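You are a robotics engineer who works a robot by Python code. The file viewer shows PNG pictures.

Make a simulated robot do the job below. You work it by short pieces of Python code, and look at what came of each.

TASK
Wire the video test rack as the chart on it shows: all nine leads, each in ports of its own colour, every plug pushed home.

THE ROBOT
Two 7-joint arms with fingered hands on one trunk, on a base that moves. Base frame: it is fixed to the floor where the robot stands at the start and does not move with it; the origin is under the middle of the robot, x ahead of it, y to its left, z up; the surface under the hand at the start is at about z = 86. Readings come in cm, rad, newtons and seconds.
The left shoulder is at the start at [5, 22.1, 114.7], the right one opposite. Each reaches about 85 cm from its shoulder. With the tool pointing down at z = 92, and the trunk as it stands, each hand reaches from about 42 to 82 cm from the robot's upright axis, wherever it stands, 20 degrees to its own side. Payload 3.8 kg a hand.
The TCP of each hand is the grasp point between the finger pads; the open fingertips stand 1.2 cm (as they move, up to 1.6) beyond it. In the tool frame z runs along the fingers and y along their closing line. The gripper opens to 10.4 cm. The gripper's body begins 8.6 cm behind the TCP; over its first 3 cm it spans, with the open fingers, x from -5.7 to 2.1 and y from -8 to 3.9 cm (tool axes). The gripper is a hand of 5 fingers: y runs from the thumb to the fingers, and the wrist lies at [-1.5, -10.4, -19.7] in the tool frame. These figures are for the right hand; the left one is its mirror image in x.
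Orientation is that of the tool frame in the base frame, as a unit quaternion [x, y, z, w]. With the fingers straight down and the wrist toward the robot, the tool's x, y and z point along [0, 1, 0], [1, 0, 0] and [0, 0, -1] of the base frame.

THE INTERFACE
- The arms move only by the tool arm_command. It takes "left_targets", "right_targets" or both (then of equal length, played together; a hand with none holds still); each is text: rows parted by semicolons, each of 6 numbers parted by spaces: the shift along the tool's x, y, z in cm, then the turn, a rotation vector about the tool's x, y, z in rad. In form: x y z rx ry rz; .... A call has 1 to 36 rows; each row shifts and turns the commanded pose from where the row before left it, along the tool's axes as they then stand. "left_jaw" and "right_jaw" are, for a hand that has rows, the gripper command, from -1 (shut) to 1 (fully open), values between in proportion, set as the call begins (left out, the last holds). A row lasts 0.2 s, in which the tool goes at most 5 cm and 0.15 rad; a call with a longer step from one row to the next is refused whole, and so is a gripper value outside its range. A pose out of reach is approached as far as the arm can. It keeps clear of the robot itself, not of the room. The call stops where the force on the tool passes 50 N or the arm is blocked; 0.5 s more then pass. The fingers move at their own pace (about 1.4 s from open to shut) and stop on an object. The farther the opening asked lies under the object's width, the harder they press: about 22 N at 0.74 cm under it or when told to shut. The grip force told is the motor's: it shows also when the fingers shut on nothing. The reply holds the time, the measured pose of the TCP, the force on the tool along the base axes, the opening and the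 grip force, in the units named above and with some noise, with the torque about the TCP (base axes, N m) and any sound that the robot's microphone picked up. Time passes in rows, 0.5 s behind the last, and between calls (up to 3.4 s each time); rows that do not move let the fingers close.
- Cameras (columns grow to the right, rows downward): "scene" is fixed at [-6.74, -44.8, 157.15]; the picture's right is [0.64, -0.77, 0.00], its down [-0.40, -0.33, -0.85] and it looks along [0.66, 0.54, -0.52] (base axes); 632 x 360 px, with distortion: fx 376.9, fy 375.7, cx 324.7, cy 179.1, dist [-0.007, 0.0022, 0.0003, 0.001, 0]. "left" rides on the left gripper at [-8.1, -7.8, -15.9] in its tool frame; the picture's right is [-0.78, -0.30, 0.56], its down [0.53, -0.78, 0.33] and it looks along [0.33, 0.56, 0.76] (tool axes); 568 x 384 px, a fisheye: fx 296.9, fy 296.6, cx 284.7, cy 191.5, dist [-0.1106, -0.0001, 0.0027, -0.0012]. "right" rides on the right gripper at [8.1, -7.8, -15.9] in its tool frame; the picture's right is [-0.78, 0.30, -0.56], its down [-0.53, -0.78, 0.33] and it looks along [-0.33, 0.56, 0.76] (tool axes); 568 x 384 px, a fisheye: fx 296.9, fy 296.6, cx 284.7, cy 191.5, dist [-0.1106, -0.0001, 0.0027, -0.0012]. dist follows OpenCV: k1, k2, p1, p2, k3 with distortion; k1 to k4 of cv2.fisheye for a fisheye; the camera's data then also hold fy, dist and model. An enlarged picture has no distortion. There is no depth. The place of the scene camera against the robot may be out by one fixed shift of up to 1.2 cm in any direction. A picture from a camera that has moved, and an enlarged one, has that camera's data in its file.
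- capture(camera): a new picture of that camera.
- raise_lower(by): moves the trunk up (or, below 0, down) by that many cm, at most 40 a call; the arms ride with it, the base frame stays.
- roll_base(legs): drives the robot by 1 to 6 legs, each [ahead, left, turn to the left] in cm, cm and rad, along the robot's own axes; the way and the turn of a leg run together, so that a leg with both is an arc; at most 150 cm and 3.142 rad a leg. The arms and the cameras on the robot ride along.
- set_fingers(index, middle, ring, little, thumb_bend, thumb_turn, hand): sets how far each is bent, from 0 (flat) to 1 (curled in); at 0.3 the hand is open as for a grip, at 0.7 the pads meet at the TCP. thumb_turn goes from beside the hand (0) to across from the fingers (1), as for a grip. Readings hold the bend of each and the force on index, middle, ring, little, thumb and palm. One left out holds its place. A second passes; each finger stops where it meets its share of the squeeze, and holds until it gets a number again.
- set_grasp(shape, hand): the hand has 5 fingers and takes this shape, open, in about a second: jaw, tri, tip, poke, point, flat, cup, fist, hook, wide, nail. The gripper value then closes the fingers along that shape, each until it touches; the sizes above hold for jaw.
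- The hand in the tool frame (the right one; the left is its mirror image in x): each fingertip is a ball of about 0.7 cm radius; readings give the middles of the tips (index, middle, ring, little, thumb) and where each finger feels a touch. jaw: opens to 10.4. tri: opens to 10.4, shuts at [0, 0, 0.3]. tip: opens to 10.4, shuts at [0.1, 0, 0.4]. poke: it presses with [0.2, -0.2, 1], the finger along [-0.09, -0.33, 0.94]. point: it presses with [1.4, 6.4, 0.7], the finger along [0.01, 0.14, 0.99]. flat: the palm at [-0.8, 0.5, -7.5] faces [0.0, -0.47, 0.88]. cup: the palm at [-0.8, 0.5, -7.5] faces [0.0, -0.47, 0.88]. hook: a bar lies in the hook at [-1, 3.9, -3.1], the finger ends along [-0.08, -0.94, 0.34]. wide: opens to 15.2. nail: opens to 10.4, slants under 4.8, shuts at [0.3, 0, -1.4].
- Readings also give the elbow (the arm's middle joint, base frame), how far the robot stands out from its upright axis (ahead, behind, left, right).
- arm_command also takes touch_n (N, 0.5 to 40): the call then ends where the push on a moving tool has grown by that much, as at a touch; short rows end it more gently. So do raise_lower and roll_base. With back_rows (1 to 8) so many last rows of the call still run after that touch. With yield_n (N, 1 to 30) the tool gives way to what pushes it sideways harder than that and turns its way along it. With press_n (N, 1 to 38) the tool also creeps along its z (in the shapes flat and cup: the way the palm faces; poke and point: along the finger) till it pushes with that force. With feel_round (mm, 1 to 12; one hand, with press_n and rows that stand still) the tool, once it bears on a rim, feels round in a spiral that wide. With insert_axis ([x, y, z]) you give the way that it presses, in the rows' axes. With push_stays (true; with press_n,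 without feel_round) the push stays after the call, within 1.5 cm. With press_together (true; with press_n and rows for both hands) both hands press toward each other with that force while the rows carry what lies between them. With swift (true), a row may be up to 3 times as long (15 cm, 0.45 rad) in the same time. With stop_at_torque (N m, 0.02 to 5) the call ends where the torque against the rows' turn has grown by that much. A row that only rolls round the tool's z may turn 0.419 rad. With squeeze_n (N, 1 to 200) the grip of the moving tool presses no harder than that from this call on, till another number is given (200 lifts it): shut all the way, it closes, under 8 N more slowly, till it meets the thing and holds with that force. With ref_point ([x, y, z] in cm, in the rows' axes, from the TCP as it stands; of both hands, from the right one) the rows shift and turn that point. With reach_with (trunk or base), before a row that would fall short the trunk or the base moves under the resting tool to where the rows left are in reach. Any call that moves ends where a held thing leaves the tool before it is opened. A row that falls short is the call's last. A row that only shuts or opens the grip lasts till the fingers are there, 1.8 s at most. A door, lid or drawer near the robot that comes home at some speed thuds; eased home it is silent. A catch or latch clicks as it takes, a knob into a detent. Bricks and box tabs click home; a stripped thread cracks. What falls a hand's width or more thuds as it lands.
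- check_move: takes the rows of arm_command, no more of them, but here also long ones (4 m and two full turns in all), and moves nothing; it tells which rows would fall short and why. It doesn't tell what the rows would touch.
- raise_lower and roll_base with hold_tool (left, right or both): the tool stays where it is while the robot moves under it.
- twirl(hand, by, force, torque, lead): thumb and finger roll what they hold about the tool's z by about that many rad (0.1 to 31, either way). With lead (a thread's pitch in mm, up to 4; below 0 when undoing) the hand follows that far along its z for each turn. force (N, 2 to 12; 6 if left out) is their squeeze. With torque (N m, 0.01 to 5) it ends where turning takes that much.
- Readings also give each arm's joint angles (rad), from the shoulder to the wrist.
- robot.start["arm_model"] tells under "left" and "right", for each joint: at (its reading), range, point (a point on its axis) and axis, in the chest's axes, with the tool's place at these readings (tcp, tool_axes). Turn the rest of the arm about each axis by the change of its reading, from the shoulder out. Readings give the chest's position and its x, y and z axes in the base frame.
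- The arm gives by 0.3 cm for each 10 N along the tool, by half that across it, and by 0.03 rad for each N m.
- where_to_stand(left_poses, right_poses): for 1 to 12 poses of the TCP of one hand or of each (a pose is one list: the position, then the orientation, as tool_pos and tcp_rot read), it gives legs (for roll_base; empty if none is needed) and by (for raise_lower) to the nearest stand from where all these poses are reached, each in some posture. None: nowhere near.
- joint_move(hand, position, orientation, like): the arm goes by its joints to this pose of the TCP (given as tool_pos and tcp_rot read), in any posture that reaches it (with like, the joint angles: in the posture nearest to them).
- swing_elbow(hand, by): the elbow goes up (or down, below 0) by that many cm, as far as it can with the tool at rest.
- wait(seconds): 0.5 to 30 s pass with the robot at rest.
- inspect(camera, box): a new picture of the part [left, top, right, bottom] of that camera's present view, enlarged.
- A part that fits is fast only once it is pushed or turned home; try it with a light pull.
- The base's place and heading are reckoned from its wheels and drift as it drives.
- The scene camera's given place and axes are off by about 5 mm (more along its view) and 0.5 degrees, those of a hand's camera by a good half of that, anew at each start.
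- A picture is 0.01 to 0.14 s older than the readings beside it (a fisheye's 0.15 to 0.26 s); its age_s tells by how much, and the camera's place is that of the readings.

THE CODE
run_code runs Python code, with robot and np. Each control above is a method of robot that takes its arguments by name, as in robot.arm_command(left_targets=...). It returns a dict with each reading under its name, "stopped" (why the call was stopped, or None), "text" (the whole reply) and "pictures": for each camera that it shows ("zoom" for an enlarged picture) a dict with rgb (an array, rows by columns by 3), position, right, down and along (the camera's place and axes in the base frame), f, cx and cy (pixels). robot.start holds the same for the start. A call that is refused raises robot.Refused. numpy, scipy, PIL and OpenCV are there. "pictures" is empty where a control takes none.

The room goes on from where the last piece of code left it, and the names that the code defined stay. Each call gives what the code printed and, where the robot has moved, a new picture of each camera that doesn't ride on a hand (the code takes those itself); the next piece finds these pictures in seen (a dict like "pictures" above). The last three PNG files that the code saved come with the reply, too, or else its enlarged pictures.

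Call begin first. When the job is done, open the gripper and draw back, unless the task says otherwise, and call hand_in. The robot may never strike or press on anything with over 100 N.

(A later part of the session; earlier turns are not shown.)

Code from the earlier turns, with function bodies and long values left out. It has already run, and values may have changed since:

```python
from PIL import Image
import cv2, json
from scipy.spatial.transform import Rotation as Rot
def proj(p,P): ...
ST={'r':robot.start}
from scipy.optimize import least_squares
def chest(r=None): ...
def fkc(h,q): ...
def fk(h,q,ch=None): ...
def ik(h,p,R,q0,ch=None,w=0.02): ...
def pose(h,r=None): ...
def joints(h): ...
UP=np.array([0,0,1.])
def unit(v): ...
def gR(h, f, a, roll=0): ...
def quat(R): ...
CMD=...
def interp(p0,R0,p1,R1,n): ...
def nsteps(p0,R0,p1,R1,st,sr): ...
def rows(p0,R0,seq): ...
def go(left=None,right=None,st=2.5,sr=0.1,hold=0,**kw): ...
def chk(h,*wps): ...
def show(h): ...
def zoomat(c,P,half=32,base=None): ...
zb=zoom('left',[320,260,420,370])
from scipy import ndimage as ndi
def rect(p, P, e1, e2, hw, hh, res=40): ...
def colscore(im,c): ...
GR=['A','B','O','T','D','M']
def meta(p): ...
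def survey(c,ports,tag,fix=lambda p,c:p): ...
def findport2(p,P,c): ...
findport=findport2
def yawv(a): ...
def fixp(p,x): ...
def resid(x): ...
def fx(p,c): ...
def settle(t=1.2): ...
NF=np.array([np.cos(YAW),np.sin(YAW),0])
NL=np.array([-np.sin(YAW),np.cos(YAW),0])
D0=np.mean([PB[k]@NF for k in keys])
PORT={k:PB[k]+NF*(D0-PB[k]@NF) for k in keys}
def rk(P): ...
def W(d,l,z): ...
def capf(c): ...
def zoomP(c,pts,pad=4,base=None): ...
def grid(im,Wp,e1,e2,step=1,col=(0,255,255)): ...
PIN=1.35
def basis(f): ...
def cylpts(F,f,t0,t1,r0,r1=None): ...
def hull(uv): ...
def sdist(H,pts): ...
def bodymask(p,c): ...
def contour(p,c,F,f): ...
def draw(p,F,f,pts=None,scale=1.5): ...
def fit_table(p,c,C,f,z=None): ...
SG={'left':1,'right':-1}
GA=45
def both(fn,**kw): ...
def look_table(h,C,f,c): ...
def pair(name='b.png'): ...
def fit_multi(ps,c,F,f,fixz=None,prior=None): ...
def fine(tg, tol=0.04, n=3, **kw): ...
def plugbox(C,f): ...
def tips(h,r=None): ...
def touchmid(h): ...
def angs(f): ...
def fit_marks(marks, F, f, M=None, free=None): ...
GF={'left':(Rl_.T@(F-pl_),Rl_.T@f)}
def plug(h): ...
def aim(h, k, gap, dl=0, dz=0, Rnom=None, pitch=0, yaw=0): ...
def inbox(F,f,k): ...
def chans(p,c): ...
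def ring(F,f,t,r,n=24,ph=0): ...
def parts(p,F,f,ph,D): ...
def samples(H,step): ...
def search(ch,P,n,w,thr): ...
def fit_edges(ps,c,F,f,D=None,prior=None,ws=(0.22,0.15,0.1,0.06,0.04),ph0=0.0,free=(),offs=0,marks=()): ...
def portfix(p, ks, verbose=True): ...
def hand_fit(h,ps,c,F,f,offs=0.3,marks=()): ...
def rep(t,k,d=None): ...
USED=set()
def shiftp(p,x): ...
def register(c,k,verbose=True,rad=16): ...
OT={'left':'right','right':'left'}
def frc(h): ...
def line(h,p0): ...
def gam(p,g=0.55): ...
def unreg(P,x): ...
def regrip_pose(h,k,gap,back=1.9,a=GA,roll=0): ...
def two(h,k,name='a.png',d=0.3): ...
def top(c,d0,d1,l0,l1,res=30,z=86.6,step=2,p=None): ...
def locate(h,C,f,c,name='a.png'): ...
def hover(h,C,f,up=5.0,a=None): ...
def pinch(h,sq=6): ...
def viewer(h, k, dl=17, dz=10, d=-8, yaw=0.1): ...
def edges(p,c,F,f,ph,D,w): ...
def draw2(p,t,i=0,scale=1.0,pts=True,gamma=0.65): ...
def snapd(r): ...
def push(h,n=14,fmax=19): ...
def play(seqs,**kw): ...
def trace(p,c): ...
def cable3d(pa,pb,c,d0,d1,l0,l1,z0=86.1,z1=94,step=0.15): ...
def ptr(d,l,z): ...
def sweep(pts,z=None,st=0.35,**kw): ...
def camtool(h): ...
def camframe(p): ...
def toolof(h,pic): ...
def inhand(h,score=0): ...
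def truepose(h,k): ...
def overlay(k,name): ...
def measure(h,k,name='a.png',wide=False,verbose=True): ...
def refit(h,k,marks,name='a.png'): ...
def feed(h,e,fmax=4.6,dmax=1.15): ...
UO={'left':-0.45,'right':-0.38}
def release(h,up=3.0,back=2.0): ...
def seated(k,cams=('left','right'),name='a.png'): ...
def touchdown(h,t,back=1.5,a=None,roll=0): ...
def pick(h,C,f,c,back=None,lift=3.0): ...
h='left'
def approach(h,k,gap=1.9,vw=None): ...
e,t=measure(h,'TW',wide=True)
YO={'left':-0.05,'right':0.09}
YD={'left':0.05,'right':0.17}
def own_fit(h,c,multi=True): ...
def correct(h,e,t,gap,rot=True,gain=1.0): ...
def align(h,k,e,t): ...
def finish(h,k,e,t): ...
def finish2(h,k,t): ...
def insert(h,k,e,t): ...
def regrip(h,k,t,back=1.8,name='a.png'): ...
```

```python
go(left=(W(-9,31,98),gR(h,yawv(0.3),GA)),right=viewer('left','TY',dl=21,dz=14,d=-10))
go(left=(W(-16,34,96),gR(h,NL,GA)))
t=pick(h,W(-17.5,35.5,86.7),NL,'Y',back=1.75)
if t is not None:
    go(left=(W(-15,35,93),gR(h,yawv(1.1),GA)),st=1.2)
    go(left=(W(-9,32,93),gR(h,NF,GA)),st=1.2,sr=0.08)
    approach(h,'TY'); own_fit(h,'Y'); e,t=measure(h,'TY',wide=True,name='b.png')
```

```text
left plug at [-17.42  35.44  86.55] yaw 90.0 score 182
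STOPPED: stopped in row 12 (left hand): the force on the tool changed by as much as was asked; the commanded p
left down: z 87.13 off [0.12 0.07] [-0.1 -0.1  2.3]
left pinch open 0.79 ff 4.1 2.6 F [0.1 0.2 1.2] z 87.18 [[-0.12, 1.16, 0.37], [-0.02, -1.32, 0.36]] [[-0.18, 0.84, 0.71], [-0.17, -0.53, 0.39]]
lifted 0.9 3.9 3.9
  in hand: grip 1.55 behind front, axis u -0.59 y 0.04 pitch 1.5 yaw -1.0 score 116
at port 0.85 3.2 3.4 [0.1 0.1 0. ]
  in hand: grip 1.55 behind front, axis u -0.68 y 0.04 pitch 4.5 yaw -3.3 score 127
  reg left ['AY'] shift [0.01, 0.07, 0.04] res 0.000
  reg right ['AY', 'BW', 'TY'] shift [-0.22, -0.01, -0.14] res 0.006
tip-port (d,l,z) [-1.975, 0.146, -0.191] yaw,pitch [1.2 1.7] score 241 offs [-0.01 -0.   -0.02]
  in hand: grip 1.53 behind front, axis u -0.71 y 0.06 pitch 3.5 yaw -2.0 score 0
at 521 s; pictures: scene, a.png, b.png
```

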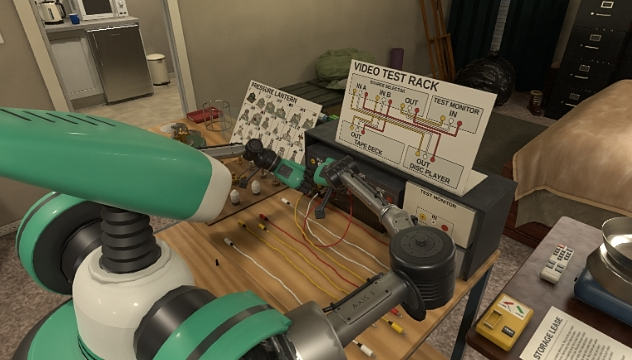

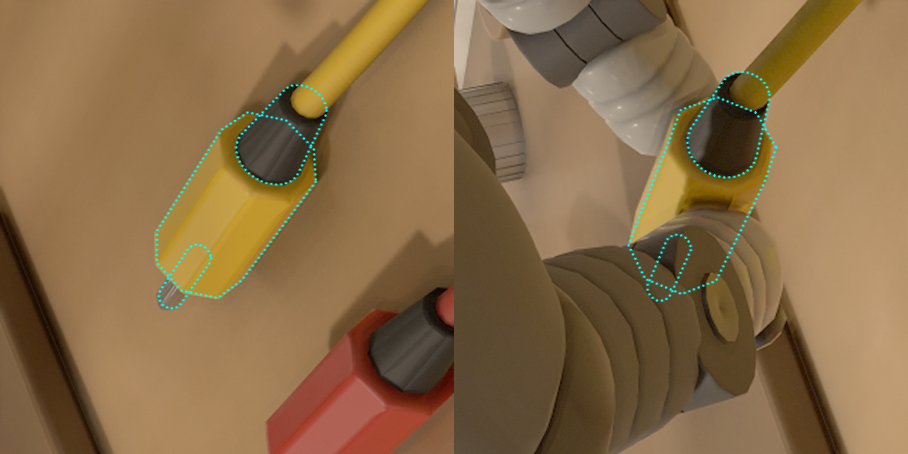

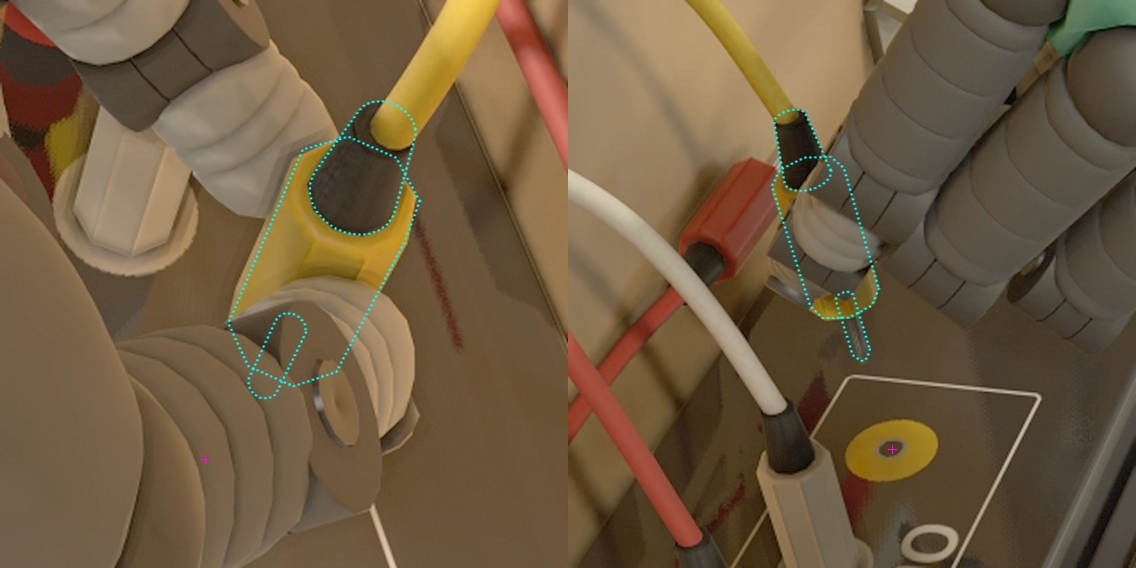

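```python
def ridge(p,P0,P1,n_dir,sign,w=0.4,step=0.25):
    L=np.linalg.norm(P1-P0); ts=np.arange(0.3,L-0.3,step); ss=np.arange(-w-0.12,w+0.121,0.015)
    Wd=P0+ts[:,None,None]*unit(P1-P0)+ss[None,:,None]*n_dir; uv=proj(p,Wd.reshape(-1,3)).reshape(len(ts),len(ss),2)
    if '_lum' not in p: p['_lum']=np.log(cv2.GaussianBlur(np.asarray(p['rgb']).astype(np.float32).mean(2),(0,0),0.7)+5)
    H,Wi=p['_lum'].shape; v=ndi.map_coordinates(p['_lum'],[uv[...,1],uv[...,0]],order=1,mode='nearest')*sign
    m=8; r=v[:,m:-m]-np.maximum(v[:,:-2*m],v[:,2*m:]); rs=v[:,m:-m]-0.5*(v[:,:-2*m]+v[:,2*m:]); k=np.argmax(np.where(r>0.12,rs,0),1); i=np.arange(len(ts))
    ok=(r[i,k]>0.12)&(uv[...,0].min(1)>1)&(uv[...,1].min(1)>1)&(uv[...,0].max(1)<Wi-2)&(uv[...,1].max(1)<H-2)
    return uv[i,k+m][ok],ss[k+m][ok]
z=fx(zb,'left'); 
for g in 'AT':
    Pw=findport(z,PORT[g+'W'],'W')[0]
    for nm,(a,b,n) in {'top':(Pw+UP*1.9-NL*4.5,Pw+UP*1.9+NL*4.5,UP),'bot':(Pw-UP*1.9-NL*4.5,Pw-UP*1.9+NL*4.5,-UP),'L':(Pw+NL*5.1-UP*1.5,Pw+NL*5.1+UP*1.5,NL),'R':(Pw-NL*5.1-UP*1.5,Pw-NL*5.1+UP*1.5,-NL)}.items():
        uv,s=ridge(z,a,b,n,1,0.6); print(g,nm,len(s),np.round(np.percentile(s,[20,50,80]),3) if len(s) else None)
im,Wp=rect(z,PORT['AW']-UP*4,-NL,UP,8,8,40); Image.fromarray(im).save('a.png')
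```

```text
A top 34 [0.38 0.39 0.39]
A bot 34 [-0.2  -0.2  -0.18]
A L 10 [0.07 0.07 0.07]
A R 10 [0.09 0.09 0.1 ]
T top 34 [0.38 0.38 0.39]
T bot 34 [-0.24 -0.23 -0.23]
T L 10 [0.06 0.07 0.07]
T R 10 [0.07 0.07 0.07]
at 521 s; pictures: a.png
```

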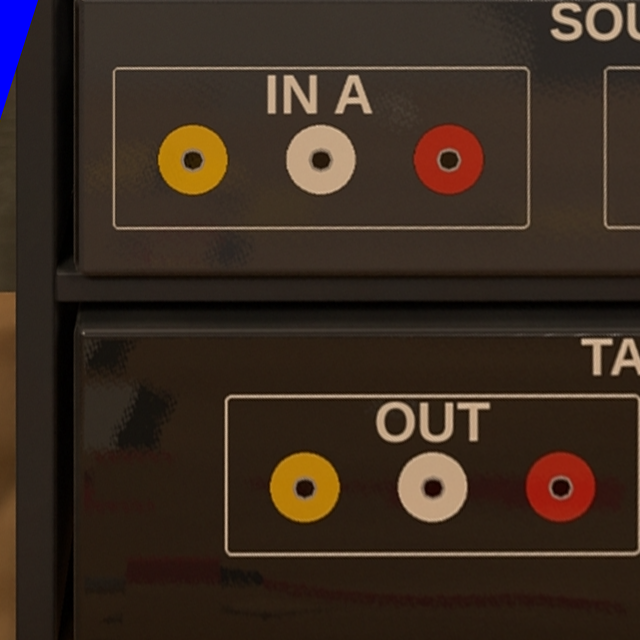

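```python
def outline(g):
    P=PORT[g+'W']; a,b,c=2.285,1.685,5.175
    return [(P+UP*a-NL*c,P+UP*a+NL*c,UP),(P-UP*b-NL*c,P-UP*b+NL*c,UP),(P+NL*c-UP*b,P+NL*c+UP*a,NL),(P-NL*c-UP*b,P-NL*c+UP*a,NL)]
def register(c,k,verbose=True,rad=17):
    base=capf(c); obs=[]; lines=[]
    for g in GR:
        if np.linalg.norm(PORT[g+'W']-PORT[k])>rad: continue
        cs=np.array([PORT[g+'W']+NL*a*5.7+UP*b for a in (-1,-0.5,0,0.5,1) for b in (-2.2,2.8)]); uv=proj(base,cs)
        ok=np.array([unit(x-base['position'])@base['along']>np.cos(np.radians(44)) for x in cs])&(uv[:,1]>2)&(uv[:,1]<382)
        if ok.sum()<4: continue
        z=zoomP(c,cs[ok],base=base,pad=2)
        for q in [g+q for q in 'YWR' if g+q not in USED]:
            u=proj(z,[PORT[q]+s*e*1.0 for e in (NL,UP) for s in (1,-1)])
            if u.min()<0 or u.max()>567: continue
            f=findport(z,PORT[q],q[1])
            if f and f[2]>0.8 and 0.78<f[1]<0.92 and np.linalg.norm(f[0]-PORT[q])<0.6: obs.append((q,meta(z),proj(z,f[0])))
        for a,b,n in outline(g):
            uv,s=ridge(z,a,b,n,-1 if g in 'DM' else 1,0.42)
            if len(s)<5: continue
            best=max(s,key=lambda v:(abs(s-v)<0.04).sum()); ok=abs(s-best)<0.07
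            if ok.sum()>=5: lines.append((g,meta(z),a,b,uv[ok]))
    c0=PORT[k]
    def fun(x):
        out=[x[:3]*0.015/0.15,x[3:]*0.015/0.003]
        for q,z,uv in obs:
            zz=shiftp(z,np.r_[x,c0]); sc=z['f']/((PORT[q]-z['position'])@z['along']); out.append((proj(zz,PORT[q])-uv)/sc)
        for g,z,a,b,uv in lines:
            zz=shiftp(z,np.r_[x,c0]); sc=z['f']/(((a+b)/2-z['position'])@z['along']); A,B=proj(zz,[a,b]); n=unit([B[1]-A[1],A[0]-B[0]])
            d=(uv-A)@n/sc; h2=len(d)//2; out.append(np.array([np.median(d[:h2]),np.median(d[h2:])])*min(1,len(d)/15)*0.6)
        return np.concatenate(out)
    s=least_squares(fun,np.zeros(6),loss='soft_l1',f_scale=0.03,diff_step=None,x_scale=[1,1,1,.03,.03,.03]); s=least_squares(fun,s.x,loss='cauchy',f_scale=0.02,x_scale=[1,1,1,.03,.03,.03])
    if verbose: print('  reg',c,[o[0] for o in obs],''.join(l[0] for l in lines),'shift',np.round([s.x[:3]@NF,s.x[:3]@NL,s.x[2]],2).tolist(),'res',np.round(np.percentile(np.abs(s.fun[6:]),[50,90,100]),3).tolist() if len(s.fun)>6 else None)
    return np.r_[s.x,c0]
e,t=measure(h,'TY')
print(insert(h,'TY',e,t))
```

```text
reg left ['AY'] AABBBTT shift [-0.05, 0.08, 0.04] res [0.005, 0.007, 0.011]
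  reg right ['AY', 'BW', 'TY'] AAABBBTTTT shift [-0.21, 0.02, -0.14] res [0.005, 0.008, 0.027]
tip-port (d,l,z) [-2.002, 0.173, -0.158] yaw,pitch [1.6 2.2] score 244 offs [0.   0.   0.01]
  in hand: grip 1.57 behind front, axis u -0.71 y 0.07 pitch 4.0 yaw -2.4 score 0
tip-port (d,l,z) [-0.707, 0.036, -0.085] yaw,pitch [-0.2 -0. ] score 275 offs [0. 0. 0.]
  in hand: grip 1.62 behind front, axis u -0.76 y 0.07 pitch 3.8 yaw -2.2 score 0
tip-port (d,l,z) [-0.215, 0.025, -0.101] yaw,pitch [0.2 1.1] score 260 offs [0.   0.   0.01]
  in hand: grip 1.60 behind front, axis u -0.79 y 0.07 pitch 4.9 yaw -2.6 score 0
  cmd depth 0.08 F [ 0.1  0.1 -0. ] 3.5 3.5 0.85 
  cmd depth 0.38 F [-1.   0.2  0.1] 3.5 4.0 0.86 
  cmd depth 0.55 F [-2.8  0.   0. ] 7.3 7.4 0.81 
  cmd depth 0.72 F [-4.3  0.8  0.3] 7.2 8.0 0.77 
  cmd depth 0.89 F [-4.5  1.1  0.1] 7.1 8.0 0.76 
  cmd depth 1.06 F [-6.2  0.5  0.3] 7.2 7.9 0.76 
tip-port (d,l,z) [0.718, 0.008, 0.014] yaw,pitch [ 2.6 -0.3] score 271 offs [0. 0. 0.]
  in hand: grip 1.46 behind front, axis u -0.88 y 0.09 pitch 3.7 yaw -5.1 score 0
tip-port (d,l,z) [0.731, 0.034, -0.002] yaw,pitch [1.8 1.9] score 275 offs [0.01 0.   0.01]
  in hand: grip 1.45 behind front, axis u -0.85 y 0.05 pitch 5.8 yaw -4.3 score 0
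  shift [-0.39 -0.11 -0.41]
  shift [0.05 0.02 0.03]
  grip 14.3 15.0 0.85 [0.4 0.5 0.2]
  moved [ 0.07 -0.13  0.13] F [-2.3  0.4  0.2] 14.9 15.5 0.85 
  moved [ 0.11 -0.15 -0.04] F [-7.   0.2  0.4] 15.5 16.3 0.85 
  moved [ 0.28 -0.06  0.09] F [-8.8  0.4  0.1] 16.2 17.0 0.84 
  moved [ 0.23 -0.07  0.05] F [-10.6  -0.5   0.7] 16.9 17.0 0.84 
  moved [ 0.35 -0.02  0.18] F [-11.7   0.4  -0.2] 17.1 17.1 0.84 
  moved [ 0.54 -0.02  0.09] F [-8.6 -0.   0.3] 16.9 17.0 0.84 SNAP
  moved [ 0.71 -0.1   0.17] F [-12.   -0.    0.4] 17.3 17.4 0.84 
  moved [ 0.76 -0.12  0.16] F [-15.    0.8   0.4] 17.4 18.4 0.85 
released [-2.3  0.4 -0.3] [-0.8 -0.  -0.1] 1.81
TY SEAT gap (d,l,z) [0.0, -0.01, 0.02] [-0.3  0.4] 313
True
at 556 s; pictures: scene, a.png
```

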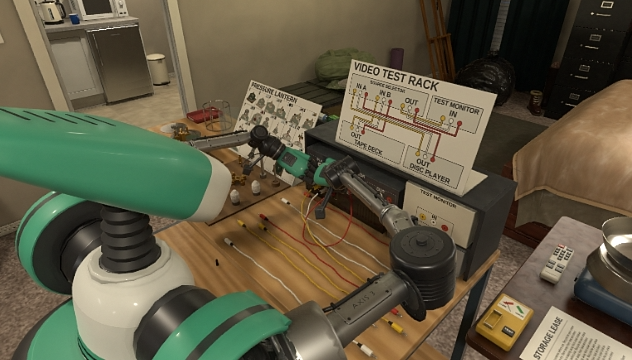

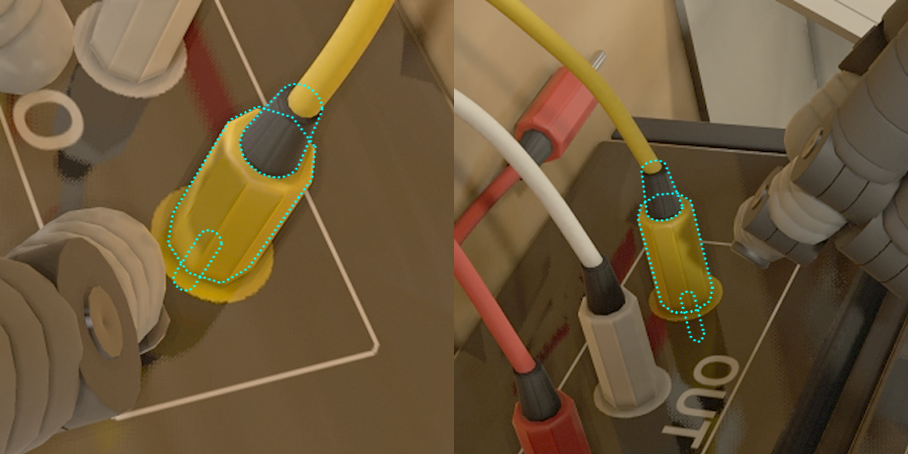

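```python
def survey_table(name='a.png',d0=-37,l0=-23,l1=43,res=16):
    a=capf('left'); b=capf('right'); C=W((d0+1)/2,(l0+l1)/2,86.5); ims=[]; ws=[]
    for p,hh in ((a,'left'),(b,'right')):
        im,Wp=rect(p,C,-NL,NF,(l1-l0)/2,(1-d0)/2,res); uv=proj(p,Wp.reshape(-1,3)).reshape(Wp.shape[:2]+(2,))
        dist=np.linalg.norm(Wp-p['position'],axis=2); u=uv[...,0] if hh=='left' else 568-uv[...,0]
        ok=(np.hypot(uv[...,0]-284,uv[...,1]-192)<278)&(uv[...,1]>0)&(uv[...,1]<383)&~((u<315)&(uv[...,1]>140))
        ims.append(im.astype(float)*(1.0 if hh=='left' else 1.35)); ws.append(ok/dist)
    im=np.where((ws[0]>ws[1])[...,None],ims[0],ims[1]); im[np.maximum(*ws)==0]=0
    im=(255*(im.clip(0,255)/255.)**0.8).astype(np.uint8); Image.fromarray(grid(im,Wp-NF*D0,NL,NF,4)).save(name)
go(left=(W(-9,32,102),gR('left',NF,GA)),right=(W(-12,0,108),gR('right',yawv(-0.2),35)))
go(left=(W(-14,32,110),gR('left',yawv(0.6),25,-10)),right=(W(-16,-12,110),gR('right',yawv(-0.9),25,-10)),hold=1); settle()
survey_table(); pair()
```

```text
at 563 s; pictures: scene, a.png, b.png
```

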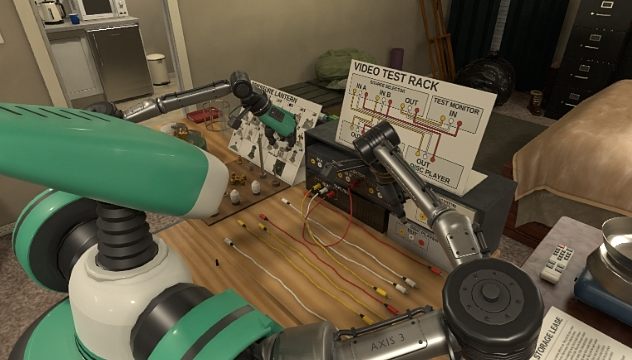

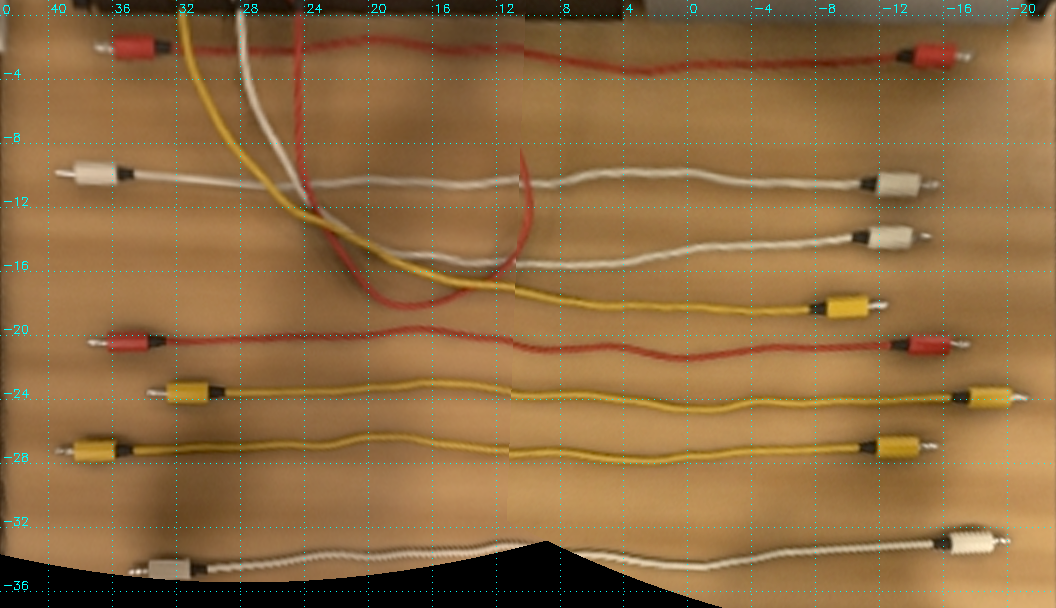

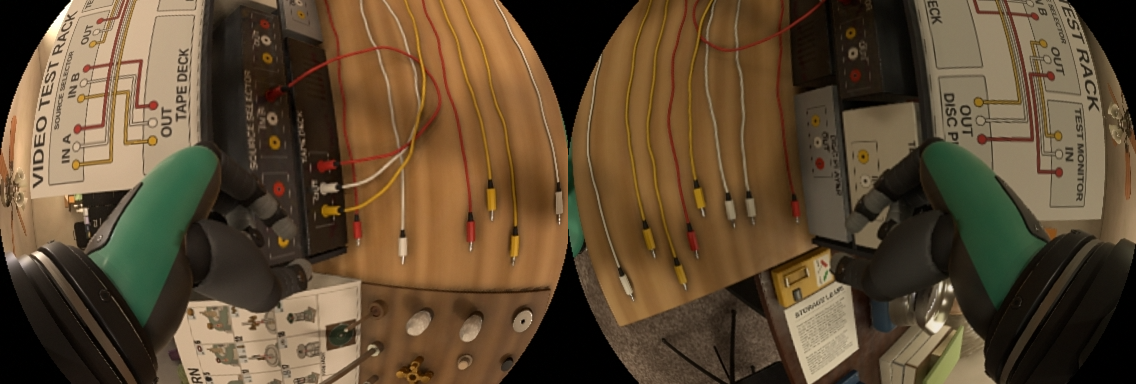

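```python
def approach(h,k,gap=1.9,vw=None,roll=0):
    tg=aim(h,k,gap,Rnom=gR(h,NF,GA,roll)); go(**{h:tg,OT[h]:vw or viewer(h,k)},st=1.2,sr=0.07,hold=1); settle(); r=ST['r']; print('at port',r[h+'_opening'],r[h+'_finger forces'][0],r[h+'_finger forces'][4],frc(h))
h='right'
go(left=viewer(h,'BW',dl=17,dz=9),right=(W(-14,-11,97),gR(h,-NL,GA)))
t=pick(h,W(-13.9,-12.4,86.7),-NL,'W')
if t is not None:
    go(right=(W(-15,-4,98),gR(h,yawv(-1.2),GA)),st=1.5)
    go(right=(W(-11,14,103),gR(h,NF,GA,-12)),st=1.5,sr=0.08)
    approach(h,'BW',roll=-12,vw=viewer(h,'BW',dl=17,dz=8)); own_fit(h,'W'); e,t=measure(h,'BW',wide=True,name='b.png'); pair('c.png')
```

```text
right plug at [-13.73 -12.48  86.8 ] yaw -91.1 score 179
STOPPED: stopped in row 10 (right hand): the force on the tool changed by as much as was asked; the commanded 
right down: z 87.14 off [-0.07  0.26] [-0.5 -0.8  1.4]
right pinch open 0.75 ff 3.6 2.8 F [ 0.  -0.1  1.3] z 87.18 [[0.14, 1.13, 0.43], [0.0, -1.13, 0.31]] [[0.07, 0.71, 0.68], [0.08, -0.6, 0.44]]
lifted 0.98 3.5 3.5
  in hand: grip 1.66 behind front, axis u -0.51 y 0.13 pitch 3.7 yaw -0.0 score 100
at port 0.68 3.6 3.5 [-0.2 -0.1 -0.3]
  in hand: grip 1.72 behind front, axis u -0.68 y 0.15 pitch 7.5 yaw 0.8 score 123
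  reg right ['OY'] AABBBOOOTTTT shift [-0.19, 0.04, 0.03] res [0.004, 0.012, 0.014]
  reg left ['AY', 'AW', 'AR', 'BY', 'BW'] AAAABBBTTTT shift [-0.26, 0.04, -0.07] res [0.005, 0.011, 0.013]
tip-port (d,l,z) [-1.829, 0.147, 0.092] yaw,pitch [2.4 2.6] score 212 offs [-0.01  0.   -0.01]
  in hand: grip 1.72 behind front, axis u -0.70 y 0.17 pitch 6.7 yaw 1.6 score 0
at 588 s; pictures: scene, a.png, b.png, c.png
```

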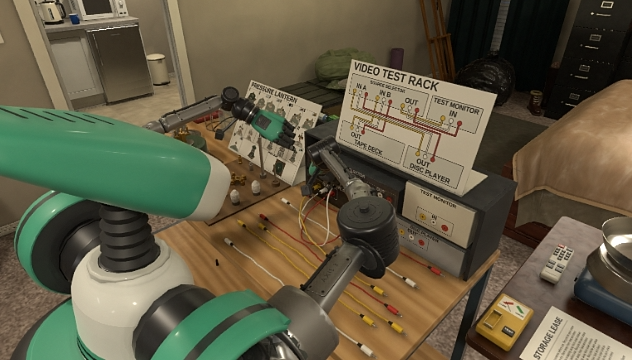

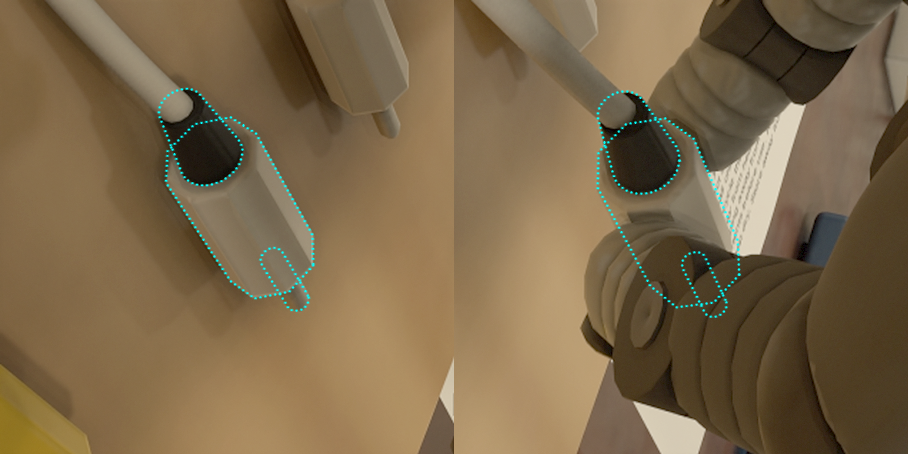

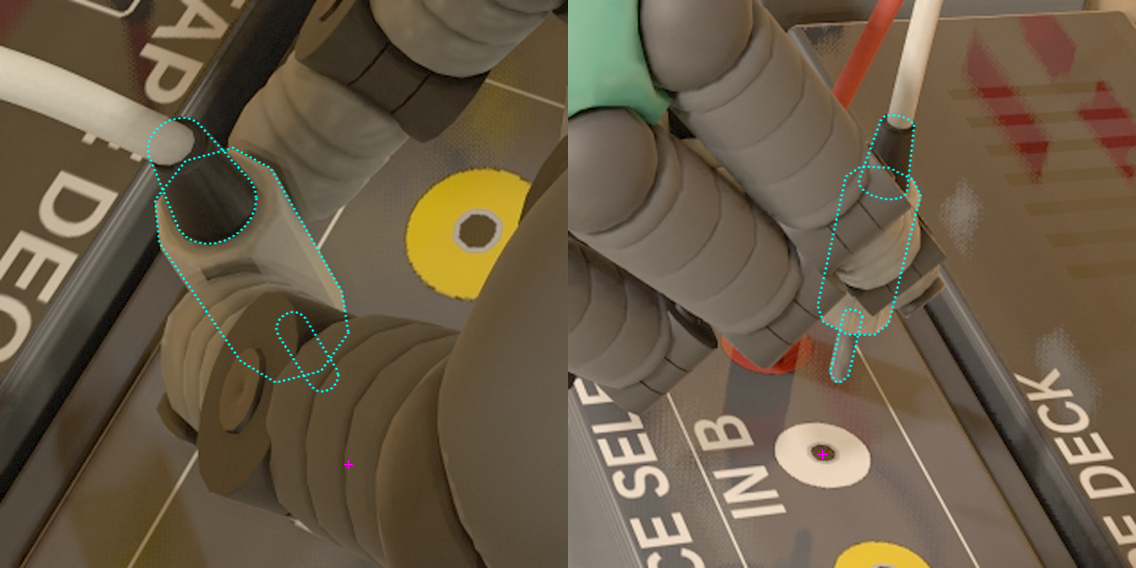

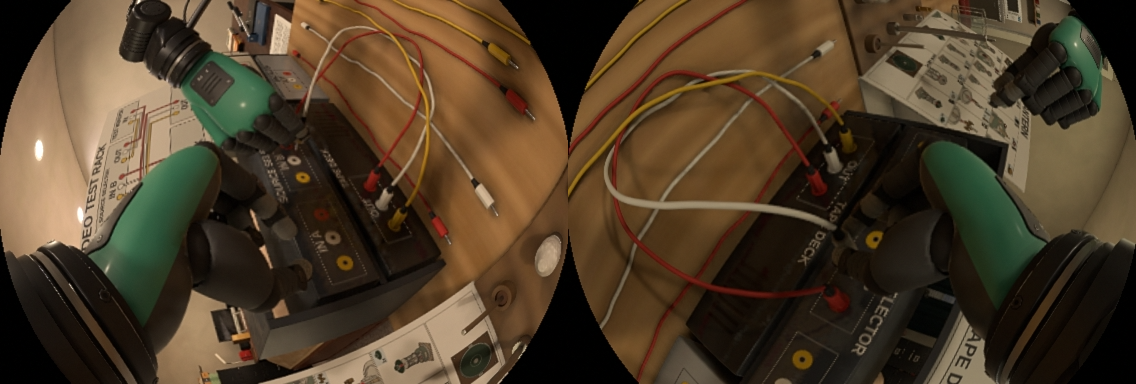

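```python
def drift(k):
    global D0
    xs=[register(c,k,False) for c in SG]; d=np.mean([x[:3]@NF for x in xs])*0.7
    for q in PORT: PORT[q]=PORT[q]-NF*d
    D0-=d; print('rack distance now',round(D0,2),[np.round([x[:3]@NF,x[:3]@NL,x[2]],2).tolist() for x in xs])
drift('BW'); e,t=measure(h,'BW',verbose=False)
print(insert(h,'BW',e,t))
```

```text
rack distance now 70.26 [[-0.26, 0.04, -0.07], [-0.19, 0.04, 0.03]]
tip-port (d,l,z) [-1.83, 0.146, 0.083] yaw,pitch [2.5 2.6] score 212 offs [-0.    0.   -0.01]
  in hand: grip 1.71 behind front, axis u -0.70 y 0.16 pitch 6.7 yaw 1.7 score 0
tip-port (d,l,z) [-0.849, -0.033, -0.007] yaw,pitch [0.4 0.6] score 218 offs [-0.  0. -0.]
  in hand: grip 1.70 behind front, axis u -0.69 y 0.16 pitch 7.4 yaw 2.0 score 0
tip-port (d,l,z) [-0.266, -0.155, -0.031] yaw,pitch [0.3 0.4] score 223 offs [-0.    0.   -0.01]
  in hand: grip 1.71 behind front, axis u -0.69 y 0.16 pitch 7.2 yaw 1.8 score 0
tip-port (d,l,z) [-0.324, -0.09, 0.253] yaw,pitch [1.  6.2] score 236 offs [-0.01  0.   -0.01]
  in hand: grip 1.70 behind front, axis u -0.77 y 0.13 pitch 13.1 yaw 1.3 score 0
tip-port (d,l,z) [-0.352, 0.037, 0.022] yaw,pitch [1.3 6.1] score 239 offs [-0.    0.   -0.01]
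  in hand: grip 1.70 behind front, axis u -0.78 y 0.13 pitch 13.0 yaw 1.6 score 0
  cmd depth -0.05 F [ 0.1 -0.7  0.3] 3.0 3.2 0.63 
  cmd depth 0.12 F [-1.2 -0.4  0. ] 3.0 3.5 0.63 
  cmd depth 0.29 F [-1.9 -0.3 -0. ] 3.4 3.7 0.95 
  cmd depth 0.46 F [-2.7 -0.4  0. ] 5.9 6.1 0.75 
  cmd depth 0.63 F [-1.5  0.3  2. ] 0.1 0.1 0.0 
  cmd depth 0.80 F [-2.4  0.1  1.3] 0.0 0.0 0.06 
  cmd depth 0.97 F [-2.7  1.   1.8] 0.0 0.0 0.05 
  cmd depth 1.14 F [-2.4  0.3  1.7] 0.0 0.1 0.05 
  cmd depth 1.31 F [-2.2  0.7  1.3] 0.1 0.1 0.05 
  cmd depth 1.48 F [-2.1  0.5  1.9] 0.1 0.0 0.05 
tip-port (d,l,z) [1.459, 0.179, -0.083] yaw,pitch [ 0.  -0.3] score 72 offs [ 0.   -0.    0.01]
  in hand: grip 1.73 behind front, axis u -0.81 y 0.21 pitch 6.4 yaw 1.7 score 0
tip-port (d,l,z) [1.299, 0.419, -0.093] yaw,pitch [ 4.5 -1.1] score 40 offs [ 0. -0.  0.]
  in hand: grip 1.45 behind front, axis u -0.68 y 0.23 pitch 6.6 yaw 6.2 score 0
plug not firm
False
at 613 s; pictures: scene, a.png
```

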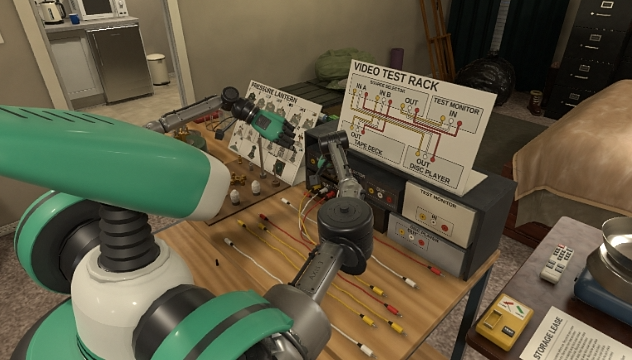

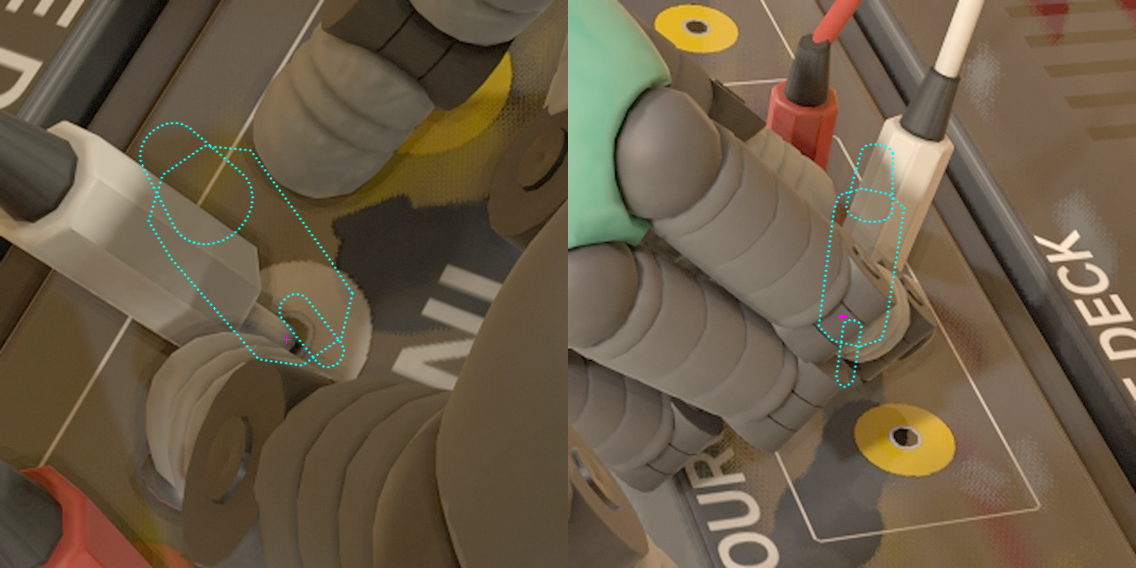

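```python
USED.add('BW')
def look_port(k,f0,depth,name='a.png',c=None):
    tip=PORT[k]+f0*depth; F=tip-f0*PIN; ps=[]
    for cam in (h,OT[h]):
        x=register(cam,k,False); ps.append(shiftp(zoomP(cam,[F+f0*1.6,F-f0*4.4,F+UP*1.5,F-UP*1.8,F+NL*1.5,F-NL*1.5]),x))
    def prior(Fx,g):
        P=Fx+g*((PORT[k]-Fx)@NF/(g@NF))-PORT[k]; return np.array([P@NL,P[2]])*0.7
    best=None
    for dp in (0,0.08,-0.08):
      for dy in (0,0.1,-0.1):
        g=unit(f0+UP*dp+NL*dy); t=fit_edges(ps,k[1],PORT[k]+g*(depth-PIN),g,prior=prior,offs=2,ws=(0.25,0.15,0.08,0.04))
        if best is None or t['score']>best['score']: best=t
    t=best; e=rep(t,k); ST['m']=(ps,t,None); overlay(k,name); return e,t
e,t=look_port('BW',unit(NF+UP*0.28),0.25)
p,R=truepose(h,'BW'); print('tool',rk(p)-rk(PORT['BW']),[rk(p+R@np.array(x))-rk(PORT['BW']) for x in ST['r'][h+'_fingertips'][::4]],frc(h),ST['r'][h+'_finger forces'])
```

```text
tip-port (d,l,z) [0.123, -0.006, 0.032] yaw,pitch [ 9.4 16.3] score 304 offs [-0.    0.   -0.01]
tool [-1.68  0.12  0.7 ] [array([-1.46,  1.51,  0.1 ]), array([-1.55, -1.51,  0.77])] [0.2 0.1 0. ] [0.1, 0.0, 0.1, 0.1, 0.0, 0.0]
at 613 s; pictures: a.png
```

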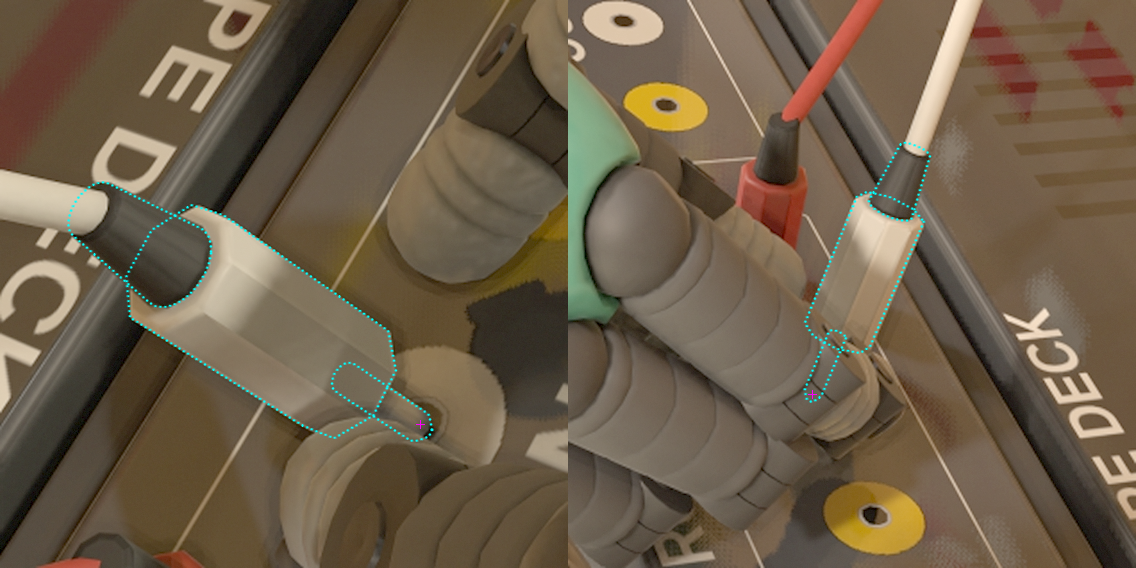

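```python
def grip_at(h,k,t,R,back=1.7,uo=None,sq=9,rise=1.0):
    uo=UO[h] if uo is None else uo
    u=R@np.array([SG[h]*0.707,0,-0.707]); f0=R@np.array([SG[h]*0.707,0,0.707]); P=t['F']-t['f']*back-f0*0.27-u*uo-R[:,1]*YO[h]
    p,Rt=truepose(h,k); off=CMD[h][0]-p
    go(**{h:(P+off+u*rise,R)},st=0.3,sr=0.03,hold=1); settle(0.7)
    p,Rt=truepose(h,k); d=P+u*rise-p; print('  shift',np.round([d@NF,d@NL,d[2]],2))
    go(**{h:(CMD[h][0]+d*0.8-u*rise,None)},st=0.2,hold=1); settle(0.7)
    p,Rt=truepose(h,k); d=P-p; print('  shift',np.round([d@NF,d@NL,d[2]],2),frc(h),ST['r'][h+'_finger forces'])
    if np.linalg.norm(d)>0.13: go(**{h:(CMD[h][0]+d*0.7,None)},st=0.2,hold=1); settle(0.7)
go(right=(CMD[h][0]+UP*0.5-NF*0.5,None),st=0.2)
grip_at(h,'BW',t,gR(h,t['f'],43,-26),uo=-0.3)
e,t=look_port('BW',t['f'],0.12)
```

```text
shift [-0.03  0.08  0.07]
  shift [ 0.06 -0.08  0.02] [ 0.2  0.1 -0.4] [0.0, 0.0, 0.1, 0.0, 0.0, 0.0]
tip-port (d,l,z) [0.154, 0.031, 0.005] yaw,pitch [ 9.8 15.9] score 148 offs [ 0.    0.01 -0.01]
at 621 s; pictures: scene, a.png
```

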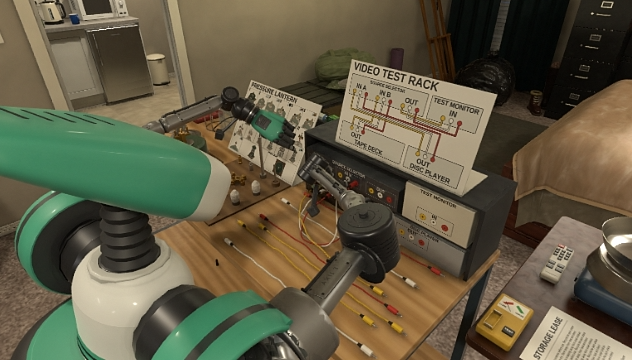

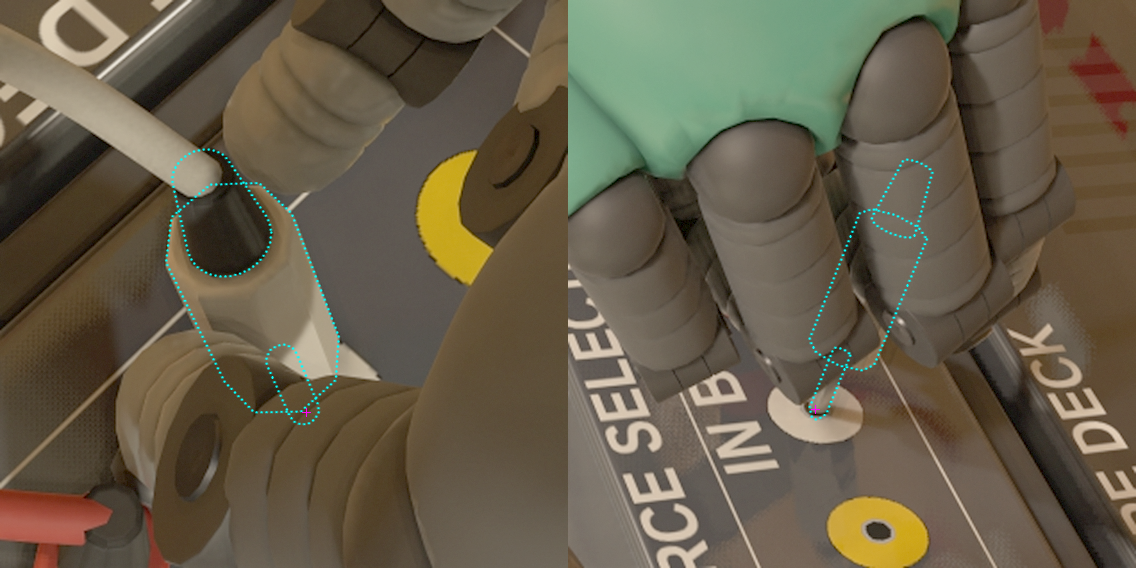

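```python
pinch(h,6); r=go(right=(None,None),right_jaw=-1,squeeze_n=10,hold=3); settle(0.5); print(r[h+'_finger forces'],frc(h))
p,R=truepose(h,'BW'); GF[h]=(R.T@(t['F']-p),R.T@t['f']); own_fit(h,'W',multi=False); im0=ST['own']
pc,Rc=CMD[h]; tipT_=GF[h][0]+GF[h][1]*PIN; tip=pc+Rc@tipT_
Rn=aim(h,'BW',0,Rnom=gR(h,NF,GA,-14),pitch=-1)[1]
seq=[(tip-Ri@tipT_,Ri) for _,Ri in interp(pc,Rc,pc,Rn,14)]; seq+=[seq[-1]]
r=play({h:seq}); settle(); print(frc(h),r[h+'_finger forces'])
e,t=measure(h,'BW',wide=True)
```

```text
right pinch open 0.02 ff 0.1 0.0 F [ 0. -0. -0.] z 98.36 [[0.1, 0.58, 0.41], [-0.03, -0.49, 0.35]] [None, None]
[0.0, 0.1, 0.0, 0.0, 0.0, 0.1] [ 0.2 -0.2  0.4]
  in hand: grip 1.95 behind front, axis u -0.44 y 0.17 pitch -1.4 yaw -3.0 score 20
[ 0.1 -0.  -0.1] [0.0, 0.0, 0.1, 0.0, 0.0, 0.0]
  reg right ['OY'] AABBBOOOTTTT shift [0.11, -0.08, 0.06] res [0.004, 0.011, 0.013]
  reg left ['AY', 'AR', 'BY'] AAAABBBTTTT shift [-0.0, 0.22, 0.04] res [0.004, 0.009, 0.012]
tip-port (d,l,z) [0.254, -0.256, -0.218] yaw,pitch [-2.3 -1. ] score 65 offs [ 0. -0.  0.]
  in hand: grip 1.81 behind front, axis u -0.47 y 0.10 pitch -2.0 yaw -5.3 score 0
at 629 s; pictures: scene, a.png
```

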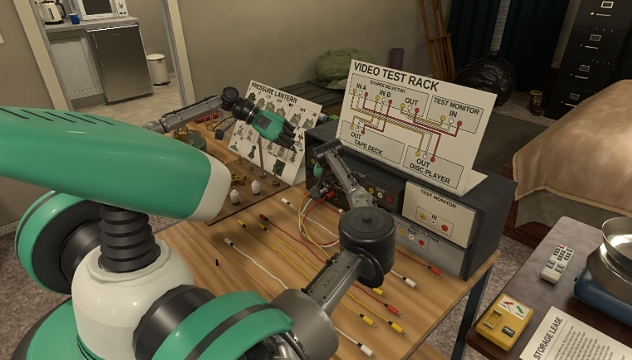

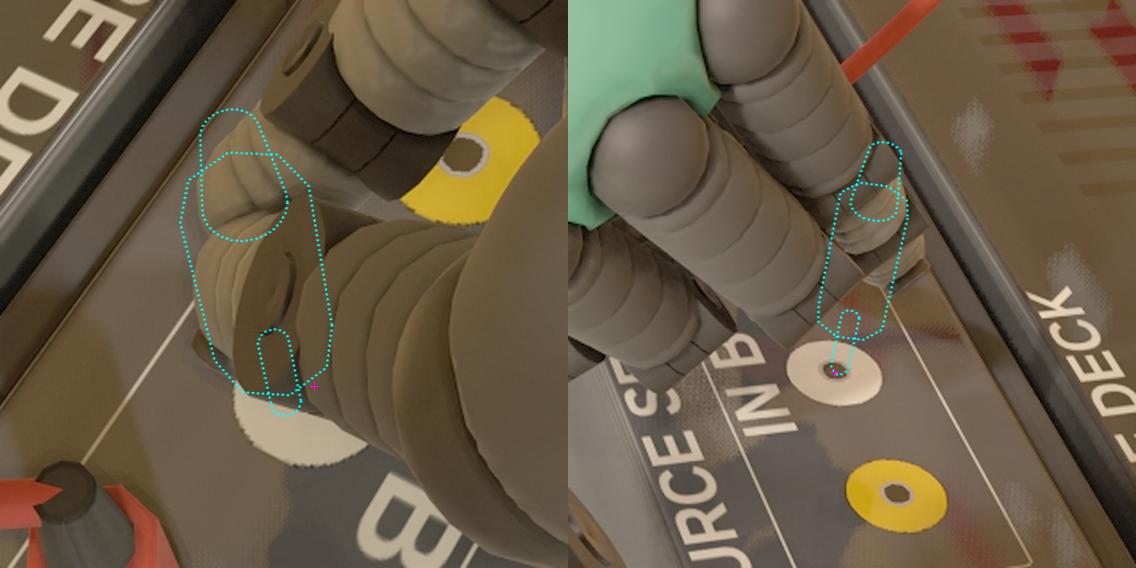

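```python
USED.discard('BW')
r=go(right=(CMD[h][0]-NF*2+UP*2,None),st=0.7,right_jaw=-0.62,squeeze_n=200)
r=go(right=(W(-9,6,106),gR('right',NF,30)),left=(W(-9,30,106),gR('left',NF,30)),hold=1); settle(); pair()
Image.fromarray(np.hstack([top('left',-24,1,2,28,22),top('right',-24,1,2,28,22)])).save('a.png')
```

```text
at 634 s; pictures: scene, b.png, a.png
```

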